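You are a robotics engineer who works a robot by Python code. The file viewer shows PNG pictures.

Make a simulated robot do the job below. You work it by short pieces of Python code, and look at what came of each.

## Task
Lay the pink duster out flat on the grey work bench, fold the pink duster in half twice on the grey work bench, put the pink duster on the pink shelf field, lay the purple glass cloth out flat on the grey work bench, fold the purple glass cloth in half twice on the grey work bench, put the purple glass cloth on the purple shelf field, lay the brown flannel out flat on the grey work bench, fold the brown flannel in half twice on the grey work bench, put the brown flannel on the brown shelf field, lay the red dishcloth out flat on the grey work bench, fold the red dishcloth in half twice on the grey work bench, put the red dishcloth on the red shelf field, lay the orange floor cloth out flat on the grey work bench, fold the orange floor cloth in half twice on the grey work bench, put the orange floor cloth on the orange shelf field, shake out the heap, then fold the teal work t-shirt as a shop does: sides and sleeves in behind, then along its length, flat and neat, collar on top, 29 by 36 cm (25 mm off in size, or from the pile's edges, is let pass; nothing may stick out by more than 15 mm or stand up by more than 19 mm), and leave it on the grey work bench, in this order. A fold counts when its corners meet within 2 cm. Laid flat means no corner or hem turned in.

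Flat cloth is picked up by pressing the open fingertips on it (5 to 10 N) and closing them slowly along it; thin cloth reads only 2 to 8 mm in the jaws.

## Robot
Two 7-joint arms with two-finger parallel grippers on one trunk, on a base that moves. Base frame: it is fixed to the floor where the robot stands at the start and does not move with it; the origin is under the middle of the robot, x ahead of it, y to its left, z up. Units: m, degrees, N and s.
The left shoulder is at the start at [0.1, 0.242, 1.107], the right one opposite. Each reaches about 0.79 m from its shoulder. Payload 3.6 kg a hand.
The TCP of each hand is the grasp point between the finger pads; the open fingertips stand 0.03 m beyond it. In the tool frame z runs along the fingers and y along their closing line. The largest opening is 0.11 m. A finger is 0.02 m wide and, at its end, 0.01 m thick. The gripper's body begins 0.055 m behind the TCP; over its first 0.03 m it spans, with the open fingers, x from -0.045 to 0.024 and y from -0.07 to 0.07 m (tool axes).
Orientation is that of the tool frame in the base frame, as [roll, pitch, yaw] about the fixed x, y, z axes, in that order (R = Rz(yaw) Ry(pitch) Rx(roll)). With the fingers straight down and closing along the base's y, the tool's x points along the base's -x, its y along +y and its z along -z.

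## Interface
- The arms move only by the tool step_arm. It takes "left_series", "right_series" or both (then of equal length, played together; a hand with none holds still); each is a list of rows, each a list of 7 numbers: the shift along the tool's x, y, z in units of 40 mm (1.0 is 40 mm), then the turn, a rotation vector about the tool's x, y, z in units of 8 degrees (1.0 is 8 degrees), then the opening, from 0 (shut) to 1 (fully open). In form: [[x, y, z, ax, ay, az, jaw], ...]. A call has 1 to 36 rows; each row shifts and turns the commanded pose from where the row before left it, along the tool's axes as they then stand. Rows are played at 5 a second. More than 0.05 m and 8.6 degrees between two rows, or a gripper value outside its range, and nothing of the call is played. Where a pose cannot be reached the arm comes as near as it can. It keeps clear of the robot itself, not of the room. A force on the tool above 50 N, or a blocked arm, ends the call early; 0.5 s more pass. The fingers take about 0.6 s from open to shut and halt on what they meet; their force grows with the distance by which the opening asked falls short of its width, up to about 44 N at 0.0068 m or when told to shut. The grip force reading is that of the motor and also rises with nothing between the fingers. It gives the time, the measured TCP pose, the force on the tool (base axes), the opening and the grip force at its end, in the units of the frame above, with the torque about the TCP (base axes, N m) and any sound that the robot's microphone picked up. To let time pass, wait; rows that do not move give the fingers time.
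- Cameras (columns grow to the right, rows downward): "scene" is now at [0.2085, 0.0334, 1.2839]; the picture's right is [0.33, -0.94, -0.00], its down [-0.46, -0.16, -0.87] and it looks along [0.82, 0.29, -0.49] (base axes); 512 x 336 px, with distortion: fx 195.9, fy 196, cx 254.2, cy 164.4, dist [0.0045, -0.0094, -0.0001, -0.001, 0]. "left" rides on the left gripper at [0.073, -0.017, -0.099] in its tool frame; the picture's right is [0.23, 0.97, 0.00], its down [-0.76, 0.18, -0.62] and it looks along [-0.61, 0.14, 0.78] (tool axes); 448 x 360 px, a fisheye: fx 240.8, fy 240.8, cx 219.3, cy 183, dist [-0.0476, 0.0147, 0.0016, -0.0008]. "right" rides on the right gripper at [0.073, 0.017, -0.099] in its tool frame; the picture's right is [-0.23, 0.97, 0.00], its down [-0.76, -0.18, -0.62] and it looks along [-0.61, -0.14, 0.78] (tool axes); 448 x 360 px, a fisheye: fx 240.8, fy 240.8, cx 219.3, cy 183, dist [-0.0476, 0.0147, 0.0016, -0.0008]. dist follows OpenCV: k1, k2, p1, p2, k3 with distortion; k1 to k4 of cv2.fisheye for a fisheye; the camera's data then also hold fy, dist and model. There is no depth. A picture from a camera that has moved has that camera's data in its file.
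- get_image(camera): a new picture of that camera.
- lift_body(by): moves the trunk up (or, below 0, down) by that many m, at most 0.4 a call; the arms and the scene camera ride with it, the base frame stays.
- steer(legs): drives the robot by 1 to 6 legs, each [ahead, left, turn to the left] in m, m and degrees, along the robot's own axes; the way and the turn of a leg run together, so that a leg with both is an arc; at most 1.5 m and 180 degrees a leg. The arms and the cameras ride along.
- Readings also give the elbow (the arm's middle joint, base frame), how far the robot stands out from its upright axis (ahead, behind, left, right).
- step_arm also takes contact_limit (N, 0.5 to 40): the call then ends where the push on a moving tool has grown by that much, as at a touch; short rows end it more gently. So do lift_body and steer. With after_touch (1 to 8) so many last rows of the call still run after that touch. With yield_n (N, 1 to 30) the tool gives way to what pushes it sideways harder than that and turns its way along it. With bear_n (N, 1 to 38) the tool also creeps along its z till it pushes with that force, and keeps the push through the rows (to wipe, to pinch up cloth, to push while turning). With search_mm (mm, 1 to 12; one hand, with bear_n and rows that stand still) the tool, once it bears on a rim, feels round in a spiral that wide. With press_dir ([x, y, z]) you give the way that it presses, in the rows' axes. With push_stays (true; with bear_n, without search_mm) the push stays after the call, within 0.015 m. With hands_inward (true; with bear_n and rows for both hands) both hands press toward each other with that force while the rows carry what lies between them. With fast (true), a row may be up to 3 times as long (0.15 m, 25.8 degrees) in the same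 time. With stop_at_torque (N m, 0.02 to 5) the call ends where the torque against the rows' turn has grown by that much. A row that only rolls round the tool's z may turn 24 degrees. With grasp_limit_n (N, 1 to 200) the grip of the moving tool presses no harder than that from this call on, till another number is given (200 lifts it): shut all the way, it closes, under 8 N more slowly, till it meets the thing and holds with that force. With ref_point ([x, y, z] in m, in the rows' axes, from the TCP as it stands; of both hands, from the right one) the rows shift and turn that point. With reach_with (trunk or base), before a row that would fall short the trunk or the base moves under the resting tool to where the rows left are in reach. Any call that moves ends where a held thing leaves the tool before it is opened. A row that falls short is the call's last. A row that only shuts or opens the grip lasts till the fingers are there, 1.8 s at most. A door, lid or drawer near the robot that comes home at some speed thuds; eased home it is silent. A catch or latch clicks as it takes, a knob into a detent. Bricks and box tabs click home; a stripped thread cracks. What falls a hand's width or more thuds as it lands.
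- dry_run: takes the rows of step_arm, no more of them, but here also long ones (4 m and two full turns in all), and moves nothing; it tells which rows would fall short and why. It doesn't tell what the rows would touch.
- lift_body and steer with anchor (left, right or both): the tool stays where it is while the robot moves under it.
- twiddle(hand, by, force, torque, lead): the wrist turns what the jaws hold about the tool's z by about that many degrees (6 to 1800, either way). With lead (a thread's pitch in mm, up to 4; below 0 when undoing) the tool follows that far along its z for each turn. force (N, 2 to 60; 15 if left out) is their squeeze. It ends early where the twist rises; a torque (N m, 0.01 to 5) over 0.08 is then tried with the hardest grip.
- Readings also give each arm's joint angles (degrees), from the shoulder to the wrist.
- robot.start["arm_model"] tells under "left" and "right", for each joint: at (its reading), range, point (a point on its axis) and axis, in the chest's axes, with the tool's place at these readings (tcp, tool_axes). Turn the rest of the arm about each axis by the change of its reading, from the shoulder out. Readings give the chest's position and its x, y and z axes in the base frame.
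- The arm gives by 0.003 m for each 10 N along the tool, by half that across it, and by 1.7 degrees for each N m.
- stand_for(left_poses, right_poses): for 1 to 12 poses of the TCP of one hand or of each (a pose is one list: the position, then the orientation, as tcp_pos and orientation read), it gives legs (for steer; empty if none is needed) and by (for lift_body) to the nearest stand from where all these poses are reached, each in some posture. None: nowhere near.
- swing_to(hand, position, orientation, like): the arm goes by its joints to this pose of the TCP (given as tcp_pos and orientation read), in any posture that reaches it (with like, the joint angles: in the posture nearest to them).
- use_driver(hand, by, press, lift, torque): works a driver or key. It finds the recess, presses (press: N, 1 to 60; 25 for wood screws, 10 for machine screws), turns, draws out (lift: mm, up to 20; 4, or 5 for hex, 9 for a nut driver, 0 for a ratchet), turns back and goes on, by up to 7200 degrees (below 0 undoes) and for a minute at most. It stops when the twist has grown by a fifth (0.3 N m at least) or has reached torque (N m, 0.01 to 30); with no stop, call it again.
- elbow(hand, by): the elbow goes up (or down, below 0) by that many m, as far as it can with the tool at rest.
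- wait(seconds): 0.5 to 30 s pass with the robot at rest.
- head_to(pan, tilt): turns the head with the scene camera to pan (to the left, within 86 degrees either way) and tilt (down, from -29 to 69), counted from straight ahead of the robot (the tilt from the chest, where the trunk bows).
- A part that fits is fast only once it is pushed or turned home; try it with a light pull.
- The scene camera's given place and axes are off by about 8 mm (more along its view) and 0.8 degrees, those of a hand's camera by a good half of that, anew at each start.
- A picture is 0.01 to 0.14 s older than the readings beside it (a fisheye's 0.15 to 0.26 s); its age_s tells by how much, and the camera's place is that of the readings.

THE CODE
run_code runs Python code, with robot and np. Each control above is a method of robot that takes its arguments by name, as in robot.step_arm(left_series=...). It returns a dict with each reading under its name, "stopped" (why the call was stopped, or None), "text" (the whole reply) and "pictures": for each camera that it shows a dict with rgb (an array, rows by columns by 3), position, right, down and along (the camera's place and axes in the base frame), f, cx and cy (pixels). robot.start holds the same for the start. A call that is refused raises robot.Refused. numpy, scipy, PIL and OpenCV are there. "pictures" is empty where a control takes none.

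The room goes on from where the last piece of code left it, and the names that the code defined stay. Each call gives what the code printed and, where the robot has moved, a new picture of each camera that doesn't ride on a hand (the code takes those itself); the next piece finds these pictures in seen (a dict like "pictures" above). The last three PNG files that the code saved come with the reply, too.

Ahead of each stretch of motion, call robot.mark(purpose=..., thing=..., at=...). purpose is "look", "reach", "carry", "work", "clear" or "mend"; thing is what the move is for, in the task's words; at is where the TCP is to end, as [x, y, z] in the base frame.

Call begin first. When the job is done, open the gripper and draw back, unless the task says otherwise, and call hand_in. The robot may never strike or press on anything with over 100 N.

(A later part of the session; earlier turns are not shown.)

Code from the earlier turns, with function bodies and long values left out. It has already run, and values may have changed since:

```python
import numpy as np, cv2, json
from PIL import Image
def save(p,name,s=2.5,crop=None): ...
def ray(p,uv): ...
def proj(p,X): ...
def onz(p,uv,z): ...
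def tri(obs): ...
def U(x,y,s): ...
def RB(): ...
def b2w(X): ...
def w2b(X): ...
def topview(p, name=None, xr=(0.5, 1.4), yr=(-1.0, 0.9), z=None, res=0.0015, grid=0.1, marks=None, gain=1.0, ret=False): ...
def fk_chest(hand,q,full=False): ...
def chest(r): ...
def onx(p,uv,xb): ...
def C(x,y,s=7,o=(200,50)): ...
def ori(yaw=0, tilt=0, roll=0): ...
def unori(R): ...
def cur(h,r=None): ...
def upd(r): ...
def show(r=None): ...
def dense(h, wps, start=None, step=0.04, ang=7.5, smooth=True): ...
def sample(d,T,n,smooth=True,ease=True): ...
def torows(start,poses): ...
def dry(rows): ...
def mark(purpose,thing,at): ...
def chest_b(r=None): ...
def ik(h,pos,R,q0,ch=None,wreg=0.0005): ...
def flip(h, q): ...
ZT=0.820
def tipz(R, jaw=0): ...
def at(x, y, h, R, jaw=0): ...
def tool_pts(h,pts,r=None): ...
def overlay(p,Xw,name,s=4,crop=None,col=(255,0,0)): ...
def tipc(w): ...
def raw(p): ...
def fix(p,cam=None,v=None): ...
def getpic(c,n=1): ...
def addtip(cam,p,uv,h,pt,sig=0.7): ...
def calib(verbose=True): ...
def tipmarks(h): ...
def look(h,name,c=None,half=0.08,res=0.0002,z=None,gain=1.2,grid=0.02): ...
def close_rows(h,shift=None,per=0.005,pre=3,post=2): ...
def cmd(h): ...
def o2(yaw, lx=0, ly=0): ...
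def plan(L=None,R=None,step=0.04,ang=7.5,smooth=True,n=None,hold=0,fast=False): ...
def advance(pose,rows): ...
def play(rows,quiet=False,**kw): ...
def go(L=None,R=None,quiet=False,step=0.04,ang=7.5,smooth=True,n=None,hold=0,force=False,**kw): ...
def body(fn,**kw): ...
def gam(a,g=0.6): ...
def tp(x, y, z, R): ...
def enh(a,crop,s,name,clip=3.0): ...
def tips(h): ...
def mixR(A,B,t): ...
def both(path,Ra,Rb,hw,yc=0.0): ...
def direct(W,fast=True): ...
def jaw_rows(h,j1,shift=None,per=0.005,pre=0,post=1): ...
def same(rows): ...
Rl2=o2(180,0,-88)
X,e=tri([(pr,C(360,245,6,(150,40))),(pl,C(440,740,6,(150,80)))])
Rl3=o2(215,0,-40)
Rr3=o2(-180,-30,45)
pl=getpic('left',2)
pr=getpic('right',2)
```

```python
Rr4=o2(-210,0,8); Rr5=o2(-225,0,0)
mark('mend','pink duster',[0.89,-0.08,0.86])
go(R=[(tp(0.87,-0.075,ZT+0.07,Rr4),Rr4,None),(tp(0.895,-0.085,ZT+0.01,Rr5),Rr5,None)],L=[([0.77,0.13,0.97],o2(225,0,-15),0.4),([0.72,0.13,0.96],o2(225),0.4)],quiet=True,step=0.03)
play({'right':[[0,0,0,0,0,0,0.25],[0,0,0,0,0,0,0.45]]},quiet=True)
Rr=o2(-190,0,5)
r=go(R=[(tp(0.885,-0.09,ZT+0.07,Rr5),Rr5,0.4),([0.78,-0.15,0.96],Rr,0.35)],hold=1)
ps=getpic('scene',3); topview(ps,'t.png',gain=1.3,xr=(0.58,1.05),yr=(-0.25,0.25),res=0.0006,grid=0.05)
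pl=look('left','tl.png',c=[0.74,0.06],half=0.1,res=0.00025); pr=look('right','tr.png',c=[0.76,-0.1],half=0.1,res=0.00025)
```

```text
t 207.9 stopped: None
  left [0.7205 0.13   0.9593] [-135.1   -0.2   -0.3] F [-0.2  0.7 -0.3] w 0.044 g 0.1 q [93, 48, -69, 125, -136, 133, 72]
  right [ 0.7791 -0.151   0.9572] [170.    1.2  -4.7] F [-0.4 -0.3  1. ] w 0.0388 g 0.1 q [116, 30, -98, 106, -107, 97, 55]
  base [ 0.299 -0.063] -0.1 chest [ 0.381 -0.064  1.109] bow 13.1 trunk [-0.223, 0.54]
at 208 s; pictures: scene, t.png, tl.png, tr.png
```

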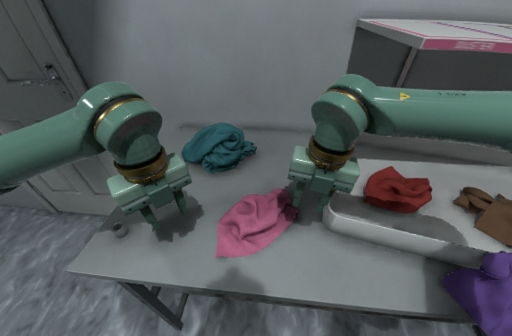

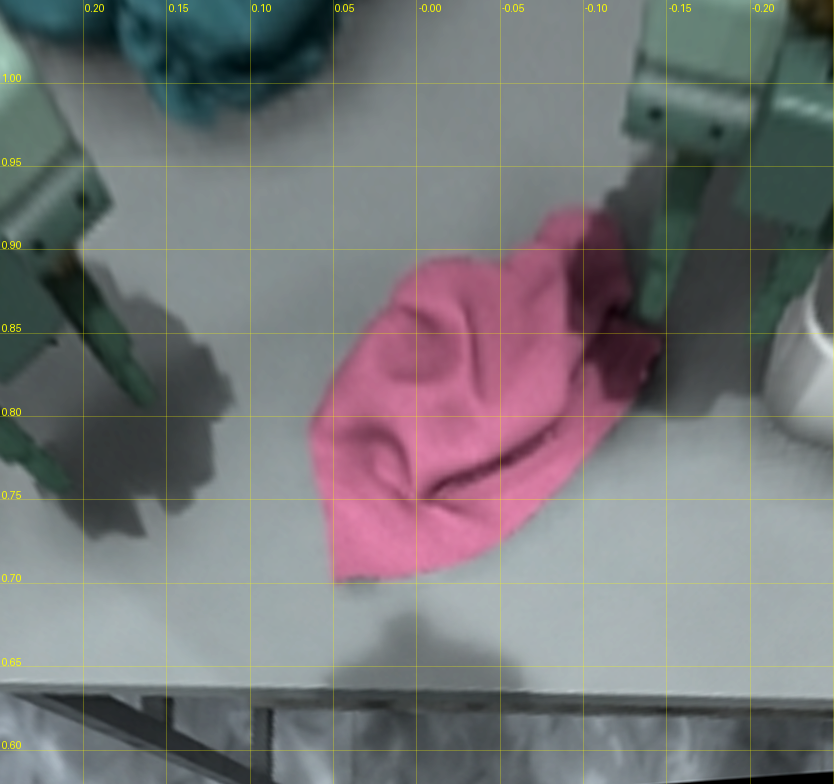

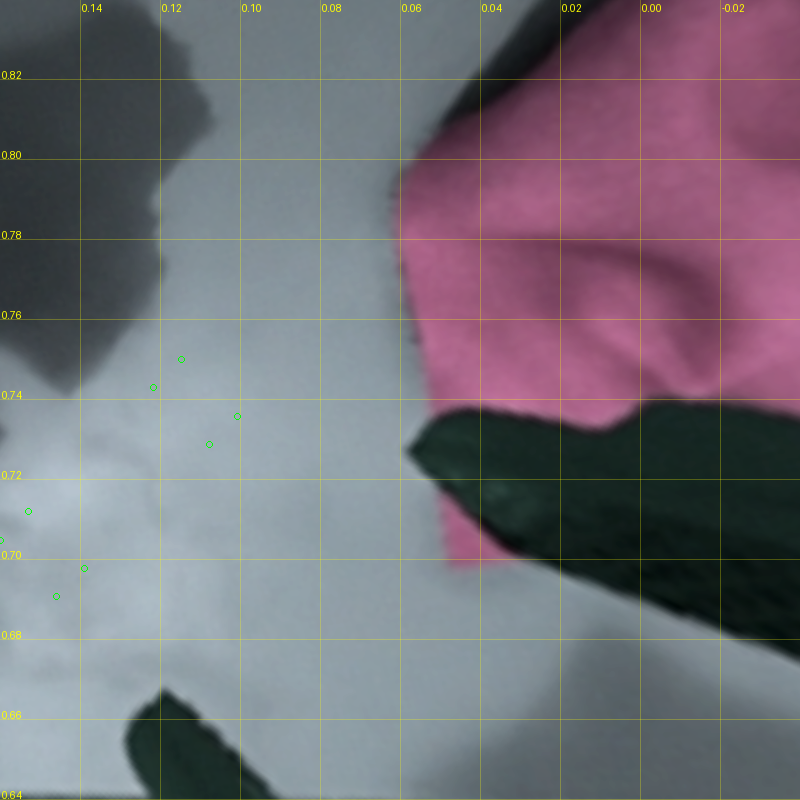

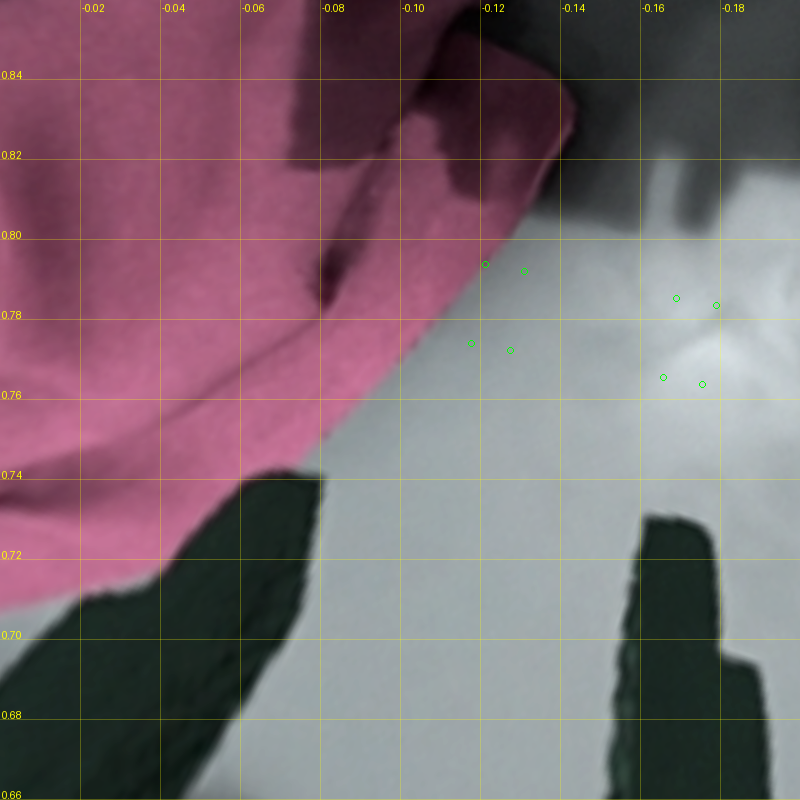

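```python
def corner_pose(c,bis,yaw,depth=0.024,margin=0.005,h=0.002):
    bis=np.array(bis,float); bis/=np.linalg.norm(bis); m=np.array(c)+bis*(depth-margin)/2; R=o2(yaw)
    return m,R,(depth+margin)/0.11
def yaw_for(bis,near):
    a=np.degrees(np.arctan2(bis[1],bis[0]))-90
    return a+180*np.round((near-a)/180)
X,e=tri([(pr,proj(pr,b2w([0.833,-0.1435,ZT+.002]))[0]),(ps,proj(ps,b2w([0.838,-0.147,ZT+.002]))[0])]); print(w2b(X),e)
bD=(0.78,-0.62); bB=(-0.2,0.98)
mL,Rl,jL=corner_pose((0.699,0.048),bD,yaw_for(bD,225)); mR,Rr,jR=corner_pose((0.833,-0.143),bB,yaw_for(bB,-190),depth=0.026,margin=0.007)
mark('reach','pink duster',at(*mR,0,Rr))
go(L=[(at(*mL,0.05,Rl),Rl,jL),(at(*mL,0.002,Rl),Rl,jL)],R=[(at(*mR,0.05,Rr),Rr,jR),(at(*mR,0.002,Rr),Rr,jR)],step=0.025,quiet=True)
pl=getpic('left',1); pr=getpic('right',1)
def two(a,b,name,s=5,ca=(150,70,290,190),cb=(150,70,290,190),clip=2):
    enh(a['rgb'],ca,s,'/tmp/_a.png',clip); enh(b['rgb'],cb,s,'/tmp/_b.png',clip)
    A=Image.open('/tmp/_a.png'); B=Image.open('/tmp/_b.png'); im=Image.new('RGB',(A.width+B.width,max(A.height,B.height))); im.paste(A,(0,0)); im.paste(B,(A.width,0)); im.save(name)
two(pl,pr,'a.png')
```

```text
[ 0.83341476 -0.14524221  0.82848421] [0.5734407140626887, 0.2027021911109689]
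at 210 s; pictures: scene, _a.png, _b.png, a.png
```

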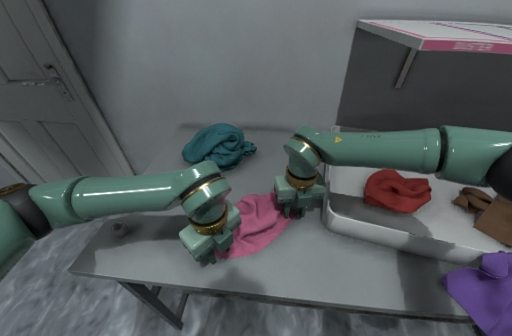

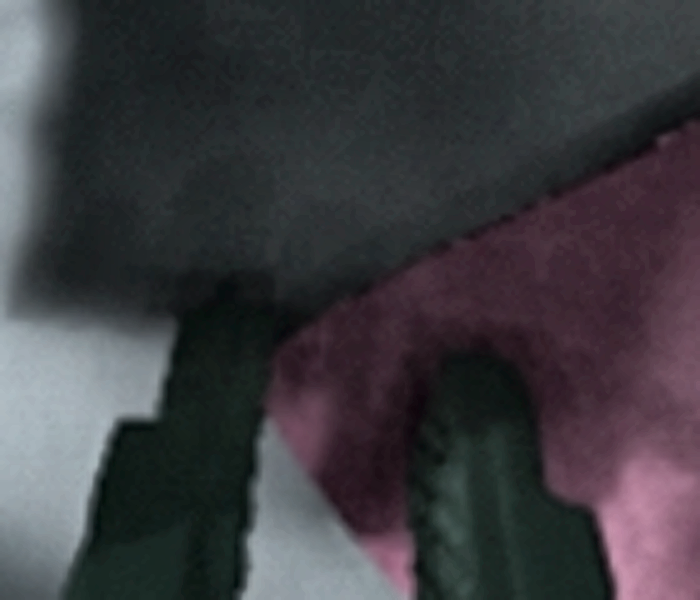

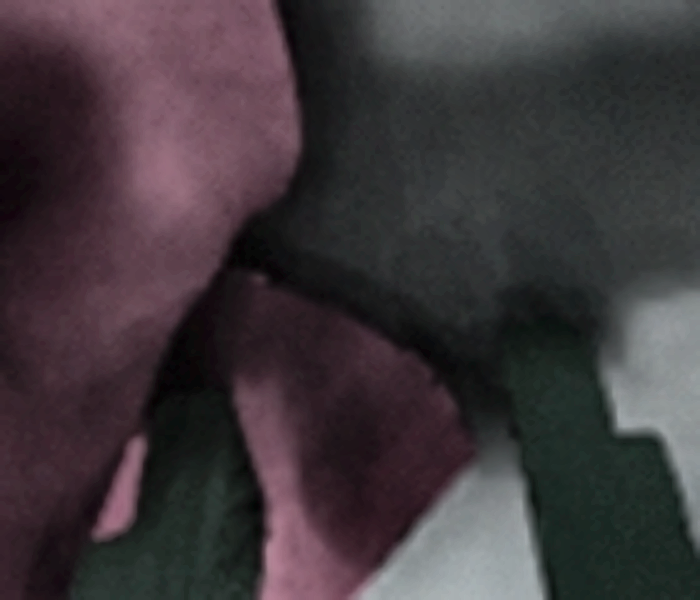

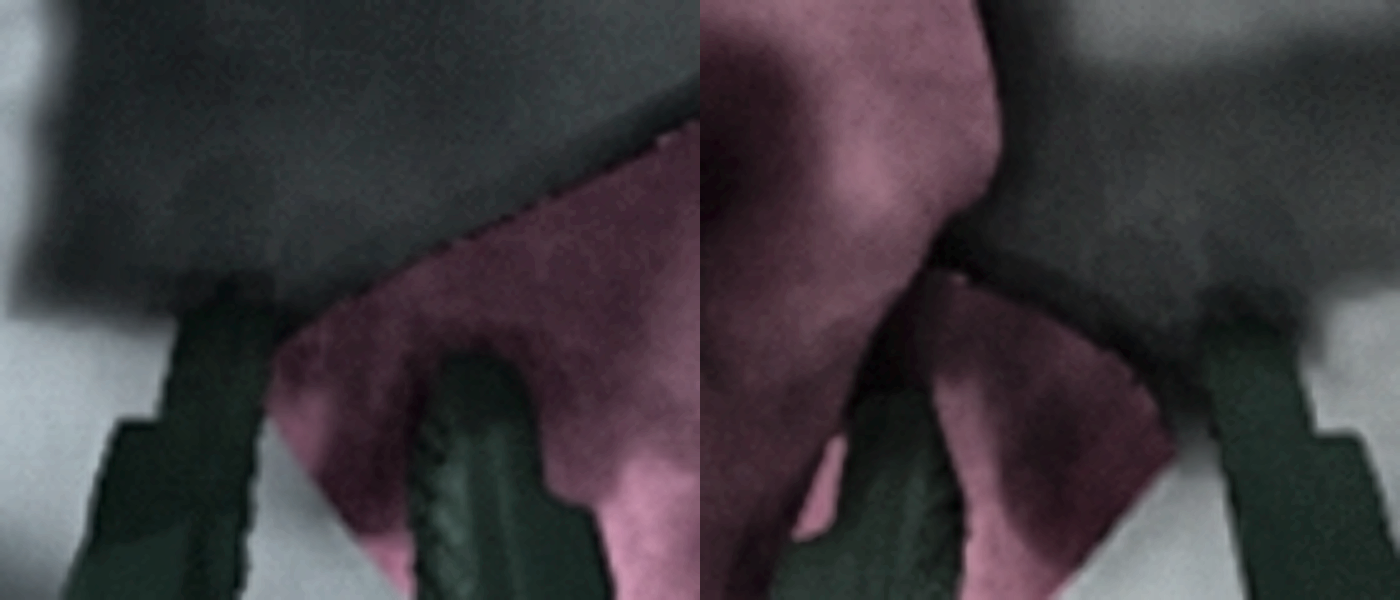

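```python
def enh_arr(a,crop,s,clip=2.0):
    a=a[max(0,crop[1]):crop[3],max(0,crop[0]):crop[2]]
    a=cv2.resize(a,None,fx=s,fy=s,interpolation=cv2.INTER_CUBIC)
    lab=cv2.cvtColor(a,cv2.COLOR_RGB2LAB); lab[...,0]=cv2.createCLAHE(clip,(4,4)).apply(lab[...,0])
    return Image.fromarray(cv2.cvtColor(lab,cv2.COLOR_LAB2RGB))
def row_(ims,name):
    im=Image.new('RGB',(sum(i.width for i in ims),max(i.height for i in ims))); x=0
    for i in ims: im.paste(i,(x,0)); x+=i.width
    im.save(name)
def two(a,b,name,s=5,ca=(150,70,290,190),cb=(150,70,290,190),clip=2): row_([enh_arr(a['rgb'],ca,s,clip),enh_arr(b['rgb'],cb,s,clip)],name)
mark('work','pink duster',at(*mR,0,Rr))
r=play(same({h:jaw_rows(h,0.0,pre=2,post=2) for h in('left','right')}),bear_n=6)
pl=getpic('left',2); pr=getpic('right',2); two(pl,pr,'a.png',8,(180,100,265,190),(180,100,265,190))
```

```text
t 222.4 stopped: None
  left [0.7081 0.0414 0.8515] [-128.6   -0.3    0.2] F [ 0.5 -1.5  6.1] w 0.0022 g 11.3 q [82, 34, -80, 122, -147, 120, 96]
  right [ 0.8299 -0.1332  0.8515] [-168.4    0.3    0.4] F [-0.6  0.9  6.9] w 0.0016 g 44.2 q [107, 19, -107, 89, -112, 89, 31]
  base [ 0.299 -0.063] -0.1 chest [ 0.379 -0.064  1.111] bow 13.0 trunk [-0.223, 0.54]
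at 222 s; pictures: scene, a.png
```

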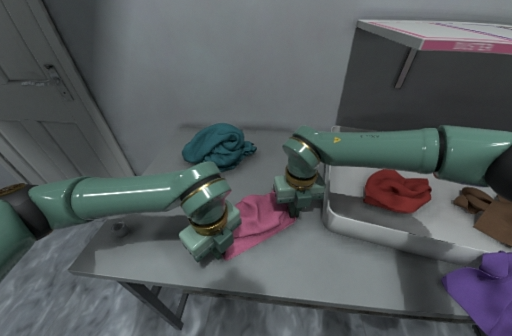

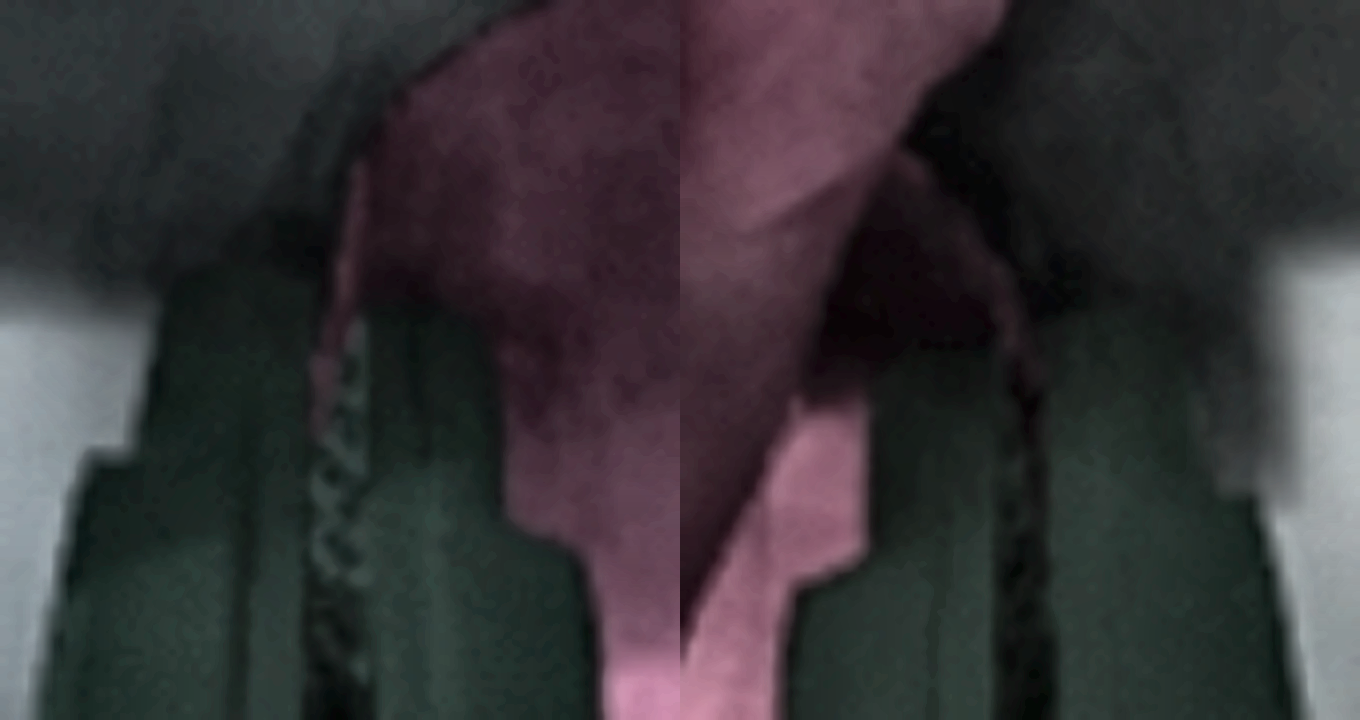

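```python
hw=0.111; yc=0.0
RlH=o2(270,0,-20); RrH=o2(-270,0,20); Rlm=o2(250,0,-8); Rrm=o2(-215,0,8)
L=[(tp(0.715,0.07,ZT+0.12,Rlm),Rlm,0),(tp(0.70,yc+hw,ZT+0.28,RlH),RlH,0),(tp(0.63,yc+hw,ZT+0.28,RlH),RlH,0),(tp(0.605,yc+hw,ZT+0.21,RlH),RlH,0)]
Rw=[(tp(0.79,-0.125,ZT+0.12,Rrm),Rrm,0),(tp(0.70,yc-hw,ZT+0.28,RrH),RrH,0),(tp(0.63,yc-hw,ZT+0.28,RrH),RrH,0),(tp(0.605,yc-hw,ZT+0.21,RrH),RrH,0)]
print(dry(plan(L=L,R=Rw)))
mark('work','pink duster',Rw[1][0])
r=go(L=L[:2],R=Rw[:2],hold=3)
ps=getpic('scene',1); save(gam(ps['rgb'],0.8),'s.png',3)
```

```text
every row is in reach
t 226.3 stopped: None
  left [0.7019 0.1202 1.1253] [-90.2  20.   -0.3] F [ 0.5 -1.6 -0.4] w 0.0022 g 12.3 q [101, 47, -45, 117, -118, 141, 115]
  right [ 0.7025 -0.123   1.1265] [89.8 19.9  0.2] F [ 0.6  2.  -0.1] w 0.0016 g 43.7 q [121, 33, -72, 113, -97, 108, 142]
  base [ 0.299 -0.063] -0.1 chest [ 0.379 -0.063  1.11 ] bow 13.0 trunk [-0.223, 0.54]
at 227 s; pictures: scene, s.png
```

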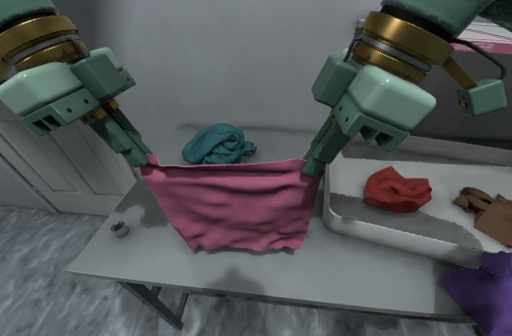

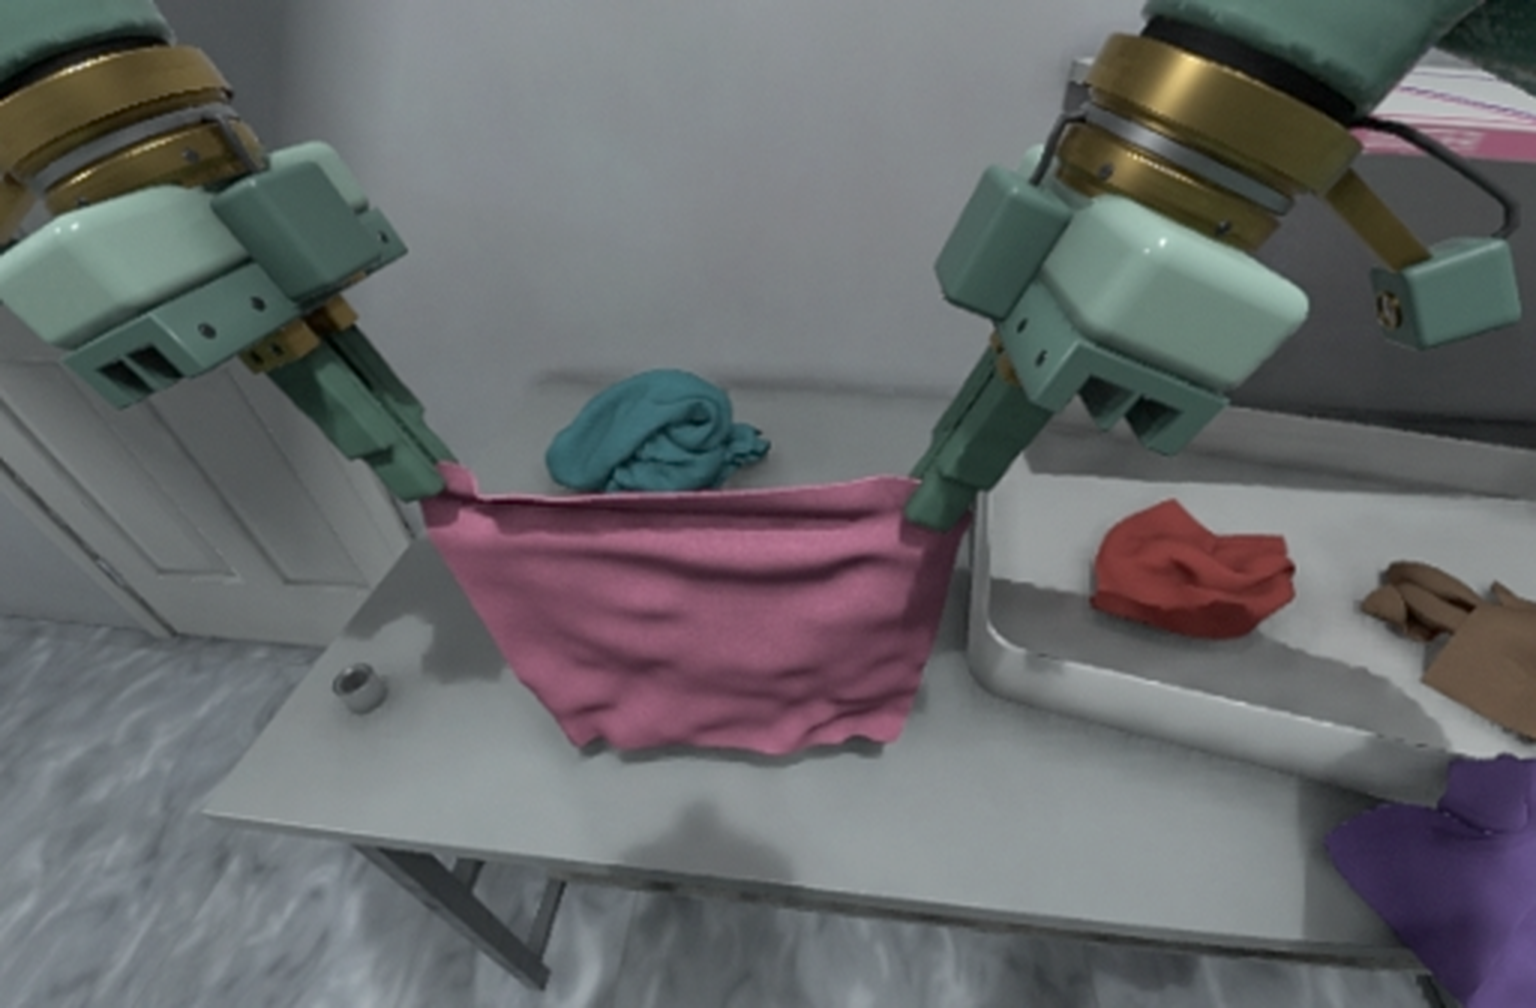

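```python
go(L=L[2:],R=Rw[2:],hold=2,quiet=True,step=0.03)
ps=getpic('scene',1); save(gam(ps['rgb'],0.8),'s0.png',2.5)
RlE=o2(300,0,-15); RrE=o2(-300,0,15)
r=go(**both([(0.66,0.165,0.1),(0.75,0.09,0.4),(0.84,0.035,.8),(0.905,0.012,1)],(RlH,RrH),(RlE,RrE),hw),hold=2,step=0.028)
ps=getpic('scene',2); topview(ps,'t.png',gain=1.3,xr=(0.58,1.05),yr=(-0.25,0.25),res=0.0006,grid=0.05)
```

```text
t 234.4 stopped: None
  left [0.9056 0.1201 0.857 ] [-59.3  12.9  -7.8] F [ 0.6 -0.7 -0.6] w 0.0022 g 12.1 q [78, 31, -58, 75, -141, 112, 120]
  right [ 0.9047 -0.1197  0.8595] [58.8 13.1  7.9] F [ 0.4  1.2 -0.2] w 0.0016 g 44.8 q [95, 18, -89, 69, -113, 89, 144]
  base [ 0.299 -0.063] -0.1 chest [ 0.38  -0.064  1.109] bow 13.0 trunk [-0.223, 0.54]
at 234 s; pictures: scene, s0.png, t.png
```

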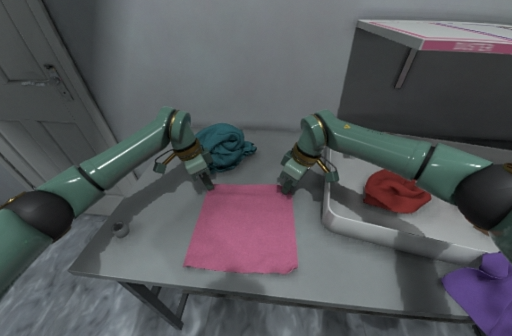

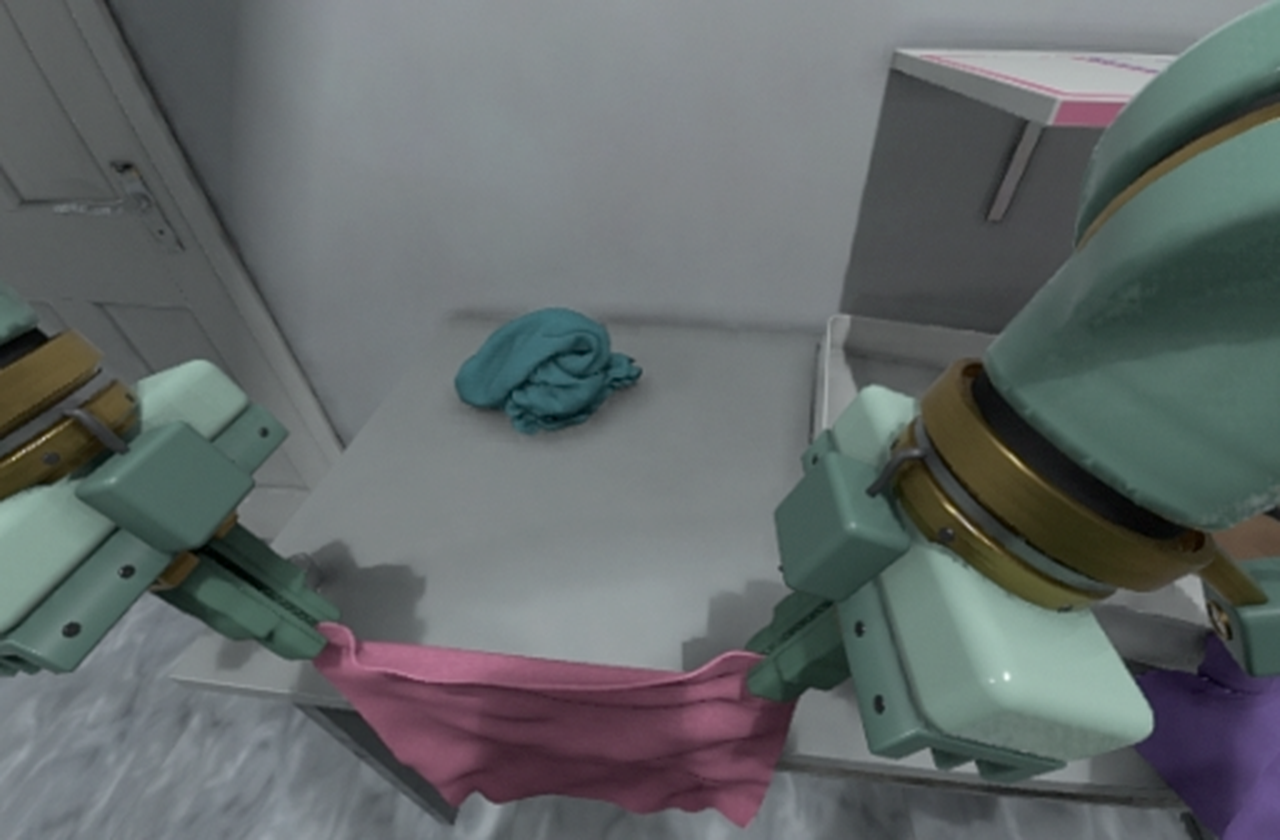

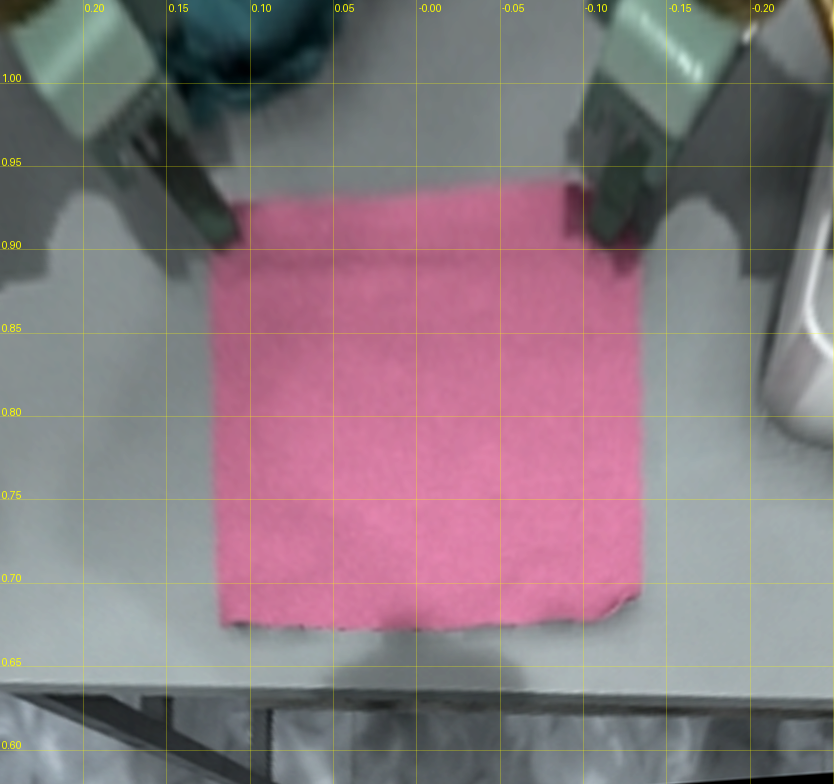

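```python
pL,RL=cmd('left'); pR,RR=cmd('right')
mark('clear','pink duster',pR+[0.02,-0.02,0.06])
go(L=[(pL+[0.002,0.002,0],None,0.16),(pL+[0.02,0.018,0.0],None,0.16),(pL+[0.02,0.03,0.06],None,0.25)],R=[(pR+[0.002,-0.002,0],None,0.16),(pR+[0.02,-0.018,0.0],None,0.16),(pR+[0.02,-0.03,0.06],None,0.25)],step=0.015,quiet=True)
Rr=o2(-315)
mark('reach','pink duster',at(0.69,-0.12,0.0,Rr))
r=go(L=[([0.83,0.19,0.95],o2(270,0,-5),0.35)],R=[([0.80,-0.14,0.94],o2(-308,0,5),0.3),(at(0.685,-0.12,0.045,Rr),Rr,0.35)],hold=1)
ps=getpic('scene',2); topview(ps,'t.png',gain=1.3,xr=(0.58,1.05),yr=(-0.25,0.25),res=0.0006,grid=0.05)
pr=look('right','tr.png',c=[0.69,-0.12],half=0.05,res=0.000125,grid=0.01); enh(pr['rgb'],(140,50,300,190),6,'r.png',2)
```

```text
t 238.7 stopped: None
  left [0.8326 0.1916 0.9465] [-90.    5.2  -0.3] F [ 0.6 -0.2 -0.1] w 0.0382 g 0.1 q [91, 49, -68, 99, -136, 125, 94]
  right [ 0.6856 -0.122   0.8938] [45.1 -0.1  0. ] F [-0.1  1.1  0.6] w 0.039 g 0.0 q [79, 22, -70, 122, -160, 142, 174]
  base [ 0.299 -0.063] -0.1 chest [ 0.38  -0.063  1.109] bow 13.0 trunk [-0.223, 0.54]
at 239 s; pictures: scene, t.png, tr.png, r.png
```

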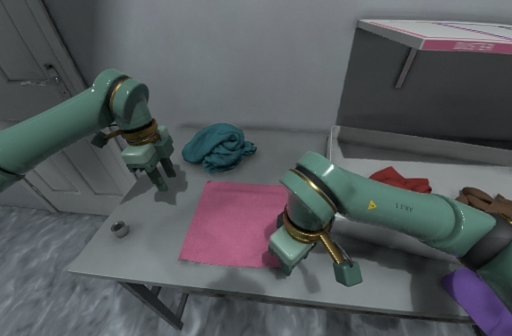

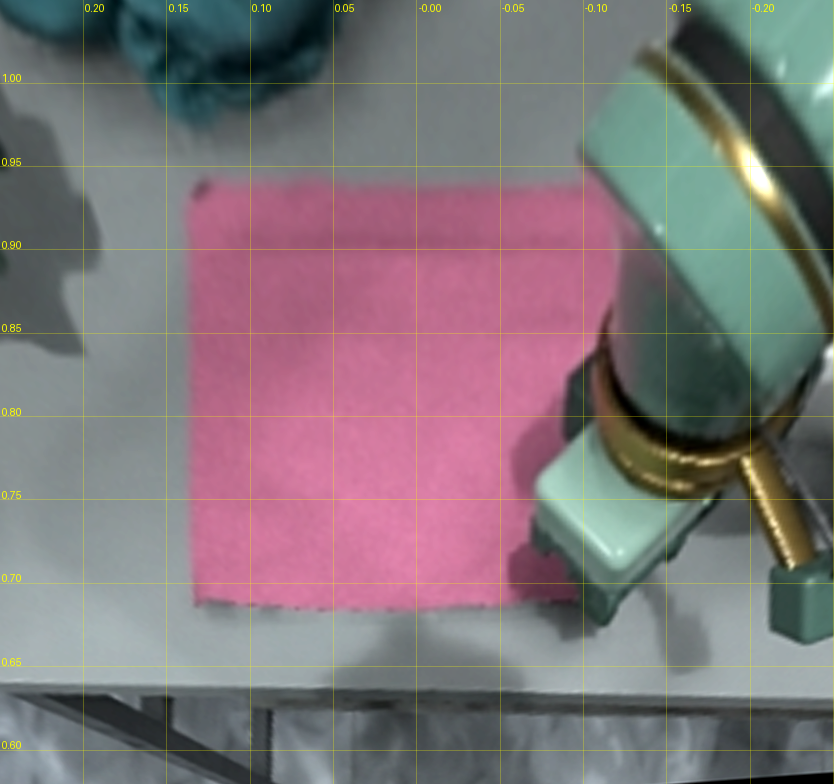

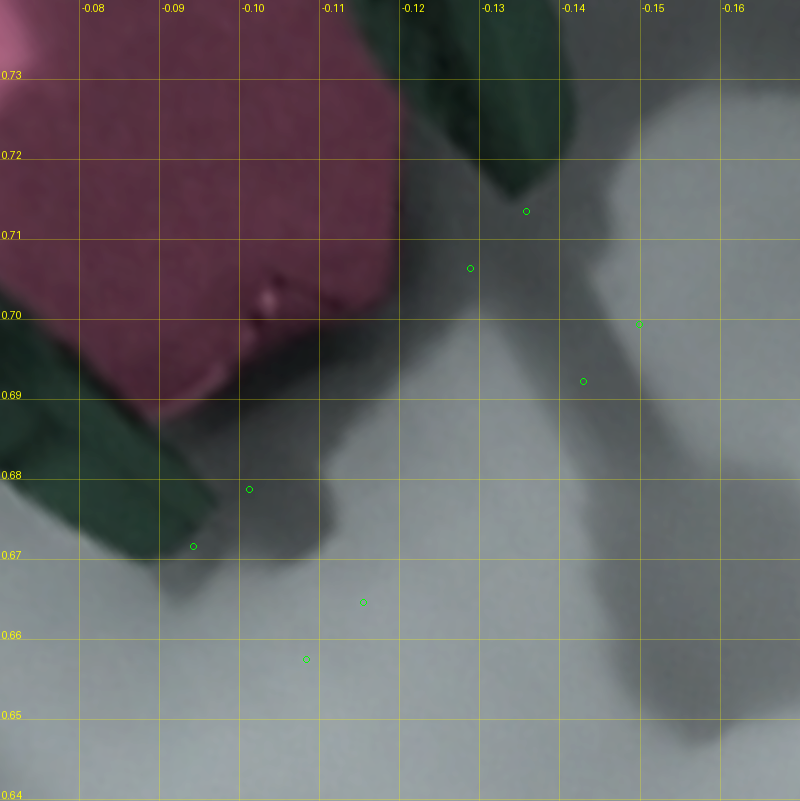

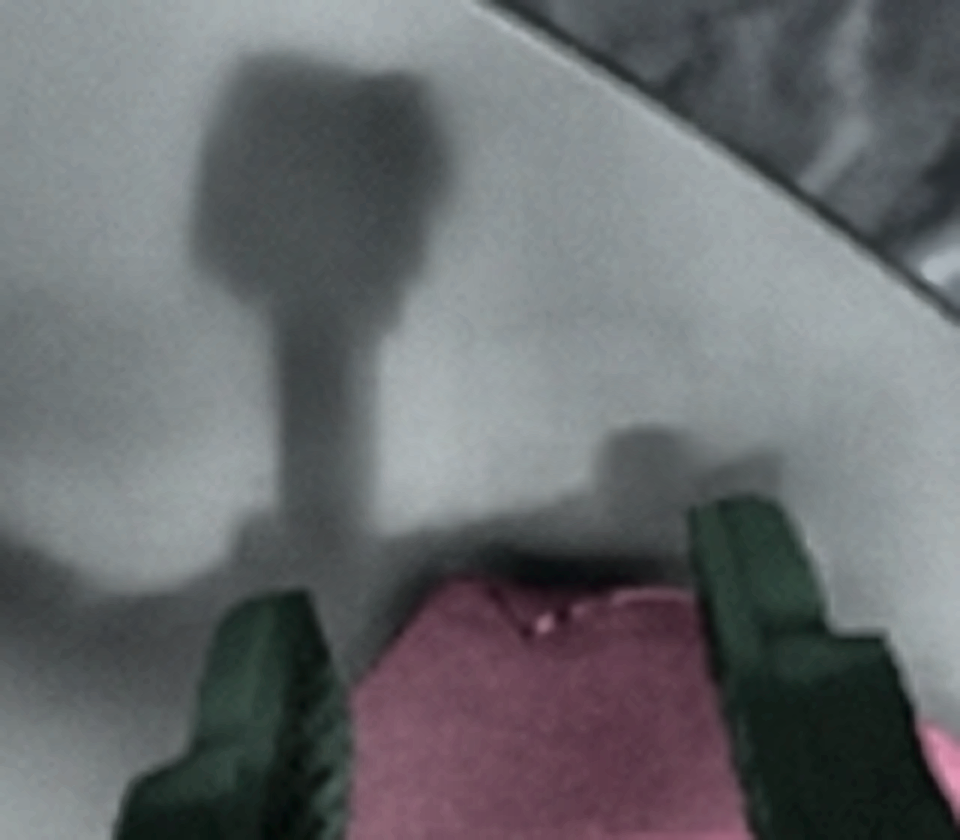

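```python
Rr=o2(-310); Rl=o2(275)
mark('mend','pink duster',at(0.689,-0.111,0.0,Rr))
go(R=[(at(0.718,-0.089,0.03,Rr),Rr,0.0),(at(0.718,-0.089,0.006,Rr),Rr,0.0)],L=[([0.88,0.15,0.93],Rl,0.35),(at(0.915,0.125,0.04,Rl),Rl,0.35)],step=0.02,quiet=True)
go(R=[(at(0.70,-0.103,0.006,Rr),Rr,0.0),(at(0.688,-0.112,0.004,Rr),Rr,0.0)],step=0.006,quiet=True)
pr=getpic('right',1); a=enh_arr(pr['rgb'],(170,90,280,200),6)
r=play({'right':[[0,0,0,0,0,0,0.0]]*12},bear_n=6)
go(R=[(at(0.69,-0.11,0.035,Rr),Rr,0.35)],step=0.02,quiet=True,hold=1)
pr=getpic('right',2); row_([a,enh_arr(pr['rgb'],(170,90,280,200),6)],'r.png')
pl=look('left','tl.png',c=[0.92,0.12],half=0.05,res=0.000125,grid=0.01); enh(pl['rgb'],(140,50,300,190),6,'l.png',2)
```

```text
t 245.0 stopped: None
  left [0.9155 0.1252 0.8863] [-85.   -0.1  -0.4] F [-0.3  0.4  0.8] w 0.0382 g 0.0 q [91, 28, -74, 72, -144, 119, 97]
  right [ 0.6878 -0.1134  0.8518] [49.9 -0.   0.2] F [-1.3 -0.2  6.3] w 0.0 g 34.3 q [75, 21, -74, 119, -162, 135, 171]
  base [ 0.299 -0.063] -0.1 chest [ 0.379 -0.063  1.109] bow 13.0 trunk [-0.223, 0.54]
at 246 s; pictures: scene, r.png, tl.png, l.png
```

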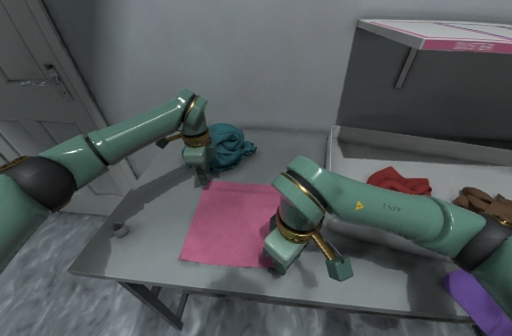

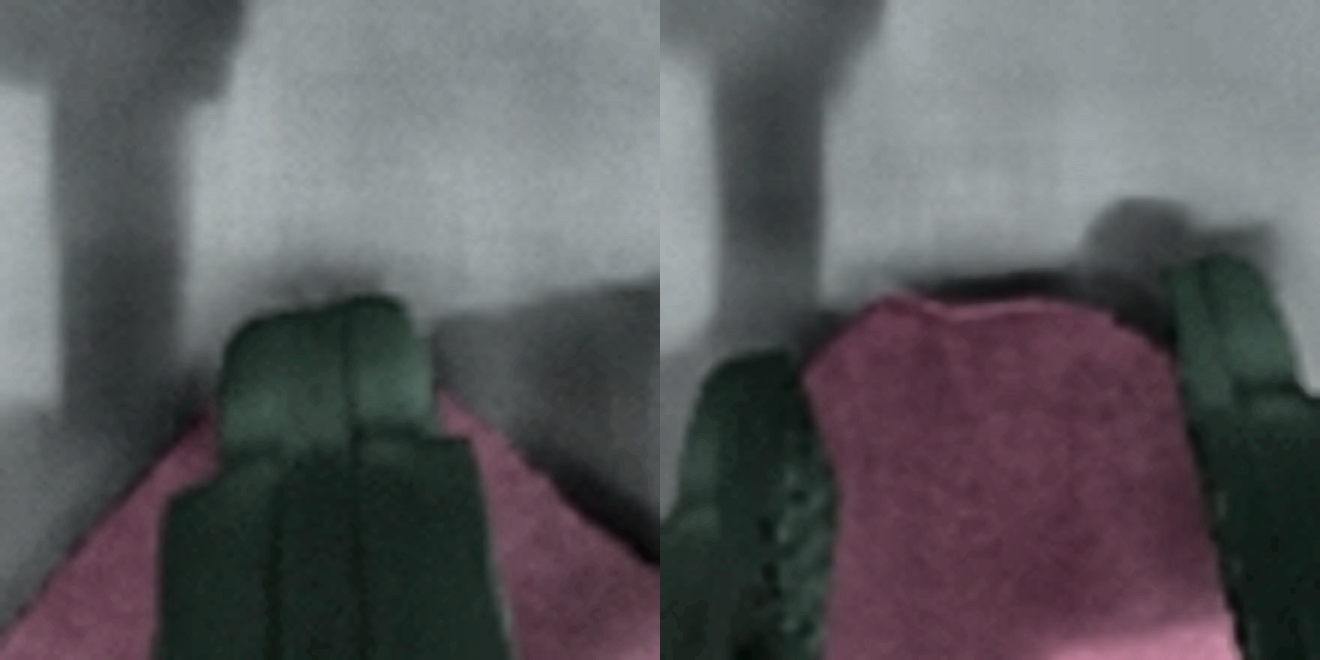

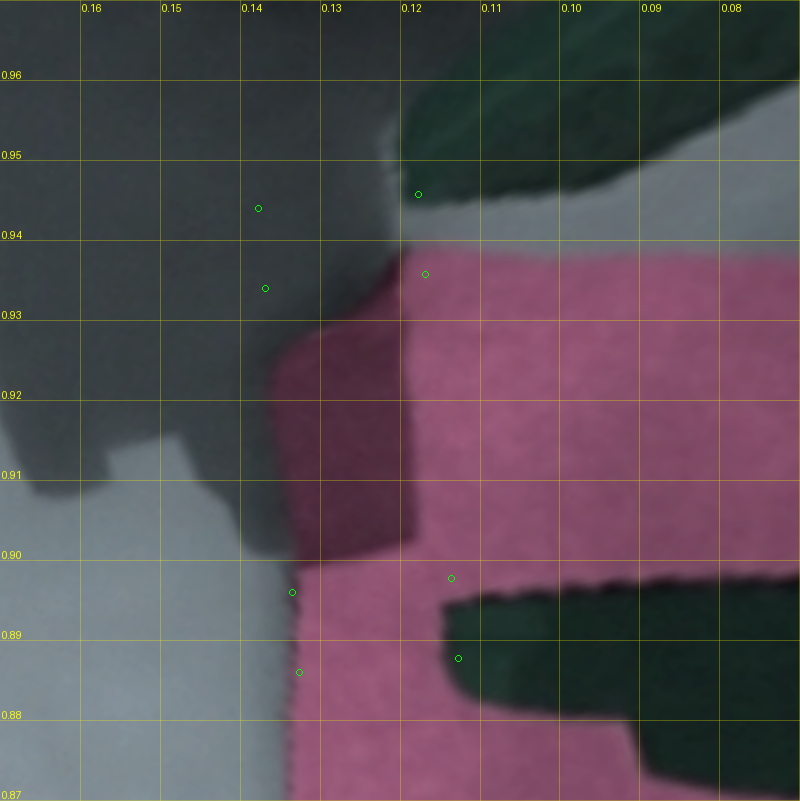

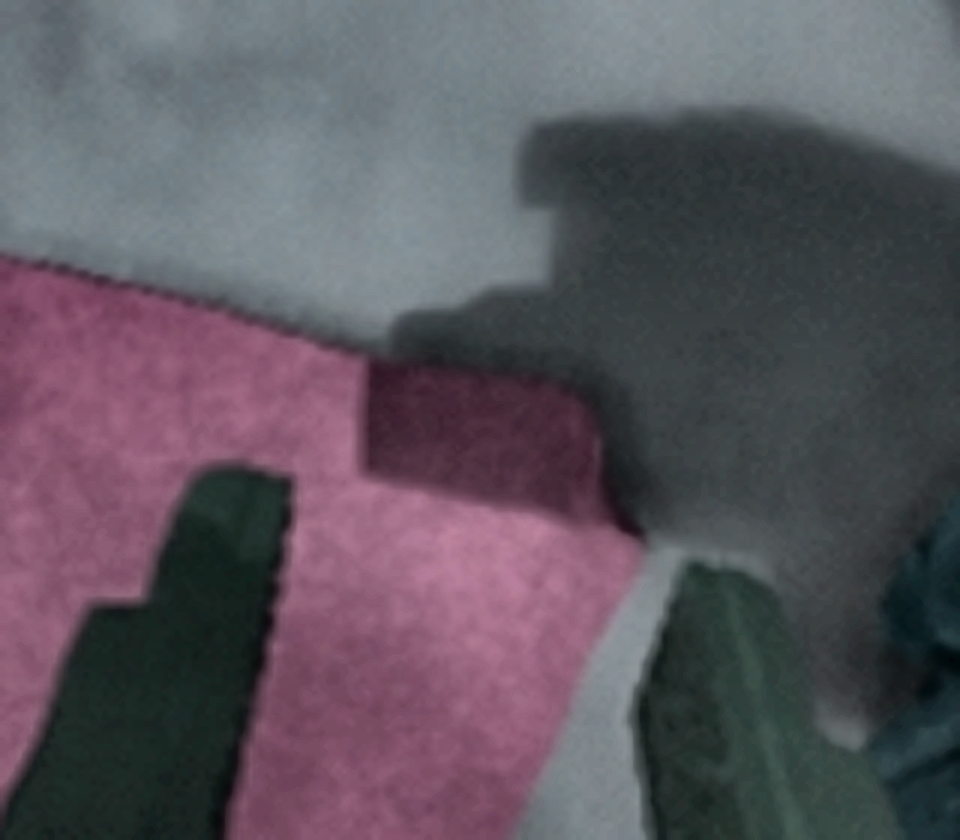

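```python
show()
pr=look('right','tr.png',c=[0.70,-0.11],half=0.05,res=0.000125,grid=0.01)
ps=getpic('scene',3); enh(ps['rgb'],(170,165,310,285),8,'s.png',2)
```

```text
t 245.9 stopped: None
  left [0.916  0.1251 0.8861] [-85.   -0.1  -0.4] F [ 0.9 -0.1 -0.1] w 0.0382 g 0.0 q [91, 28, -74, 72, -144, 119, 97]
  right [ 0.6913 -0.1117  0.8819] [49.9 -0.   0.2] F [0.5 0.3 0.4] w 0.0381 g 0.0 q [79, 20, -72, 120, -159, 139, 170]
  base [ 0.299 -0.063] -0.1 chest [ 0.38  -0.063  1.109] bow 13.0 trunk [-0.223, 0.54]
at 246 s; pictures: tr.png, s.png
```

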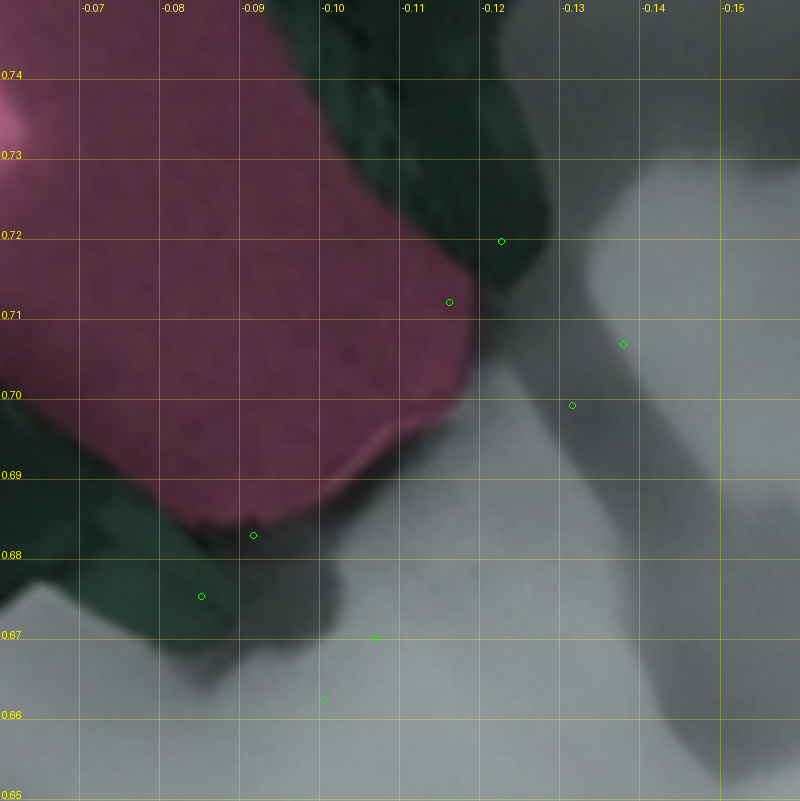

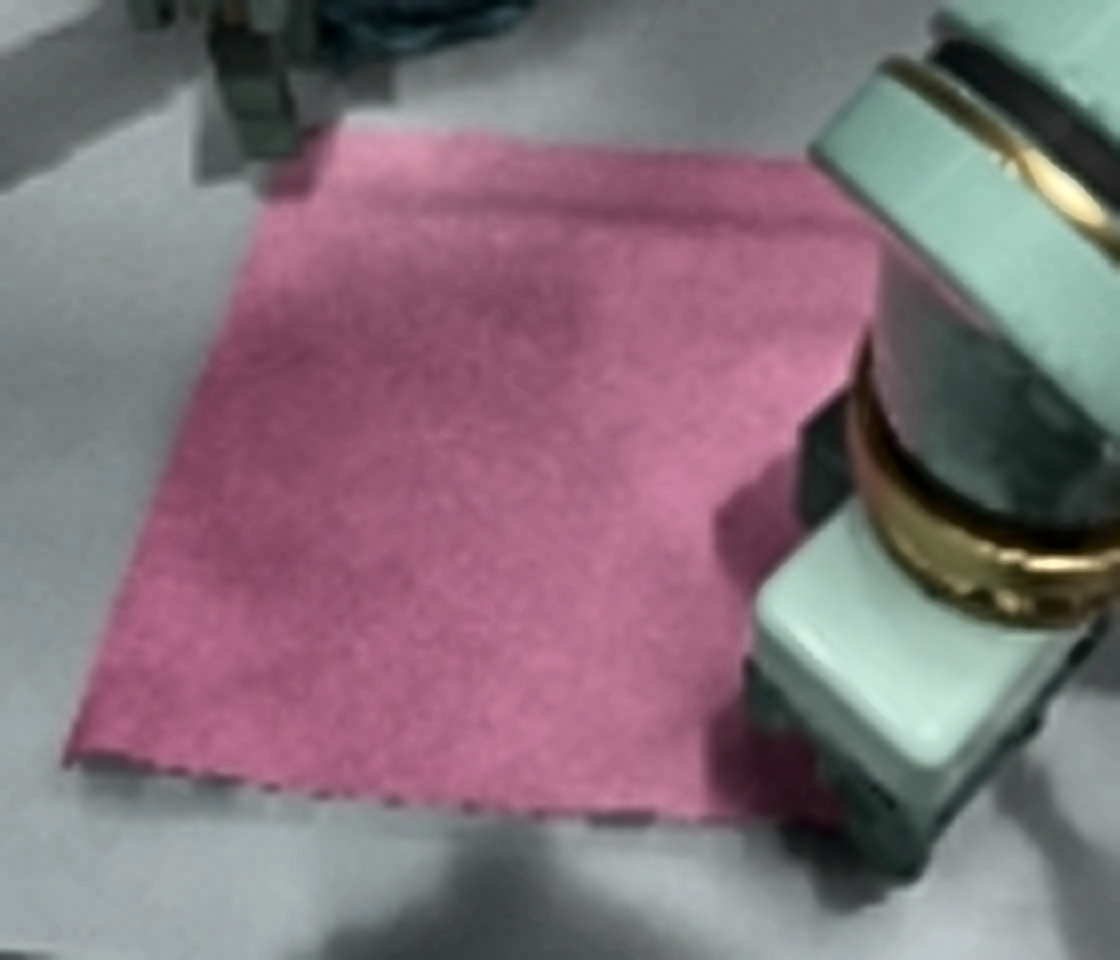

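```python
ps=getpic('scene',3); save(ps,'s.png',2.5)
pl=look('left','l.png',c=(0.85,0.03),half=0.16,res=0.0004,grid=0.05)
pr=look('right','r.png',c=(0.78,-0.03),half=0.17,res=0.0004,grid=0.05)
show()
```

```text
t 245.9 stopped: None
  left [0.916  0.1251 0.8861] [-85.   -0.1  -0.4] F [ 0.9 -0.1 -0.1] w 0.0382 g 0.0 q [91, 28, -74, 72, -144, 119, 97]
  right [ 0.6913 -0.1117  0.8819] [49.9 -0.   0.2] F [0.5 0.3 0.4] w 0.0381 g 0.0 q [79, 20, -72, 120, -159, 139, 170]
  base [ 0.299 -0.063] -0.1 chest [ 0.38  -0.063  1.109] bow 13.0 trunk [-0.223, 0.54]
at 246 s; pictures: s.png, l.png, r.png
```

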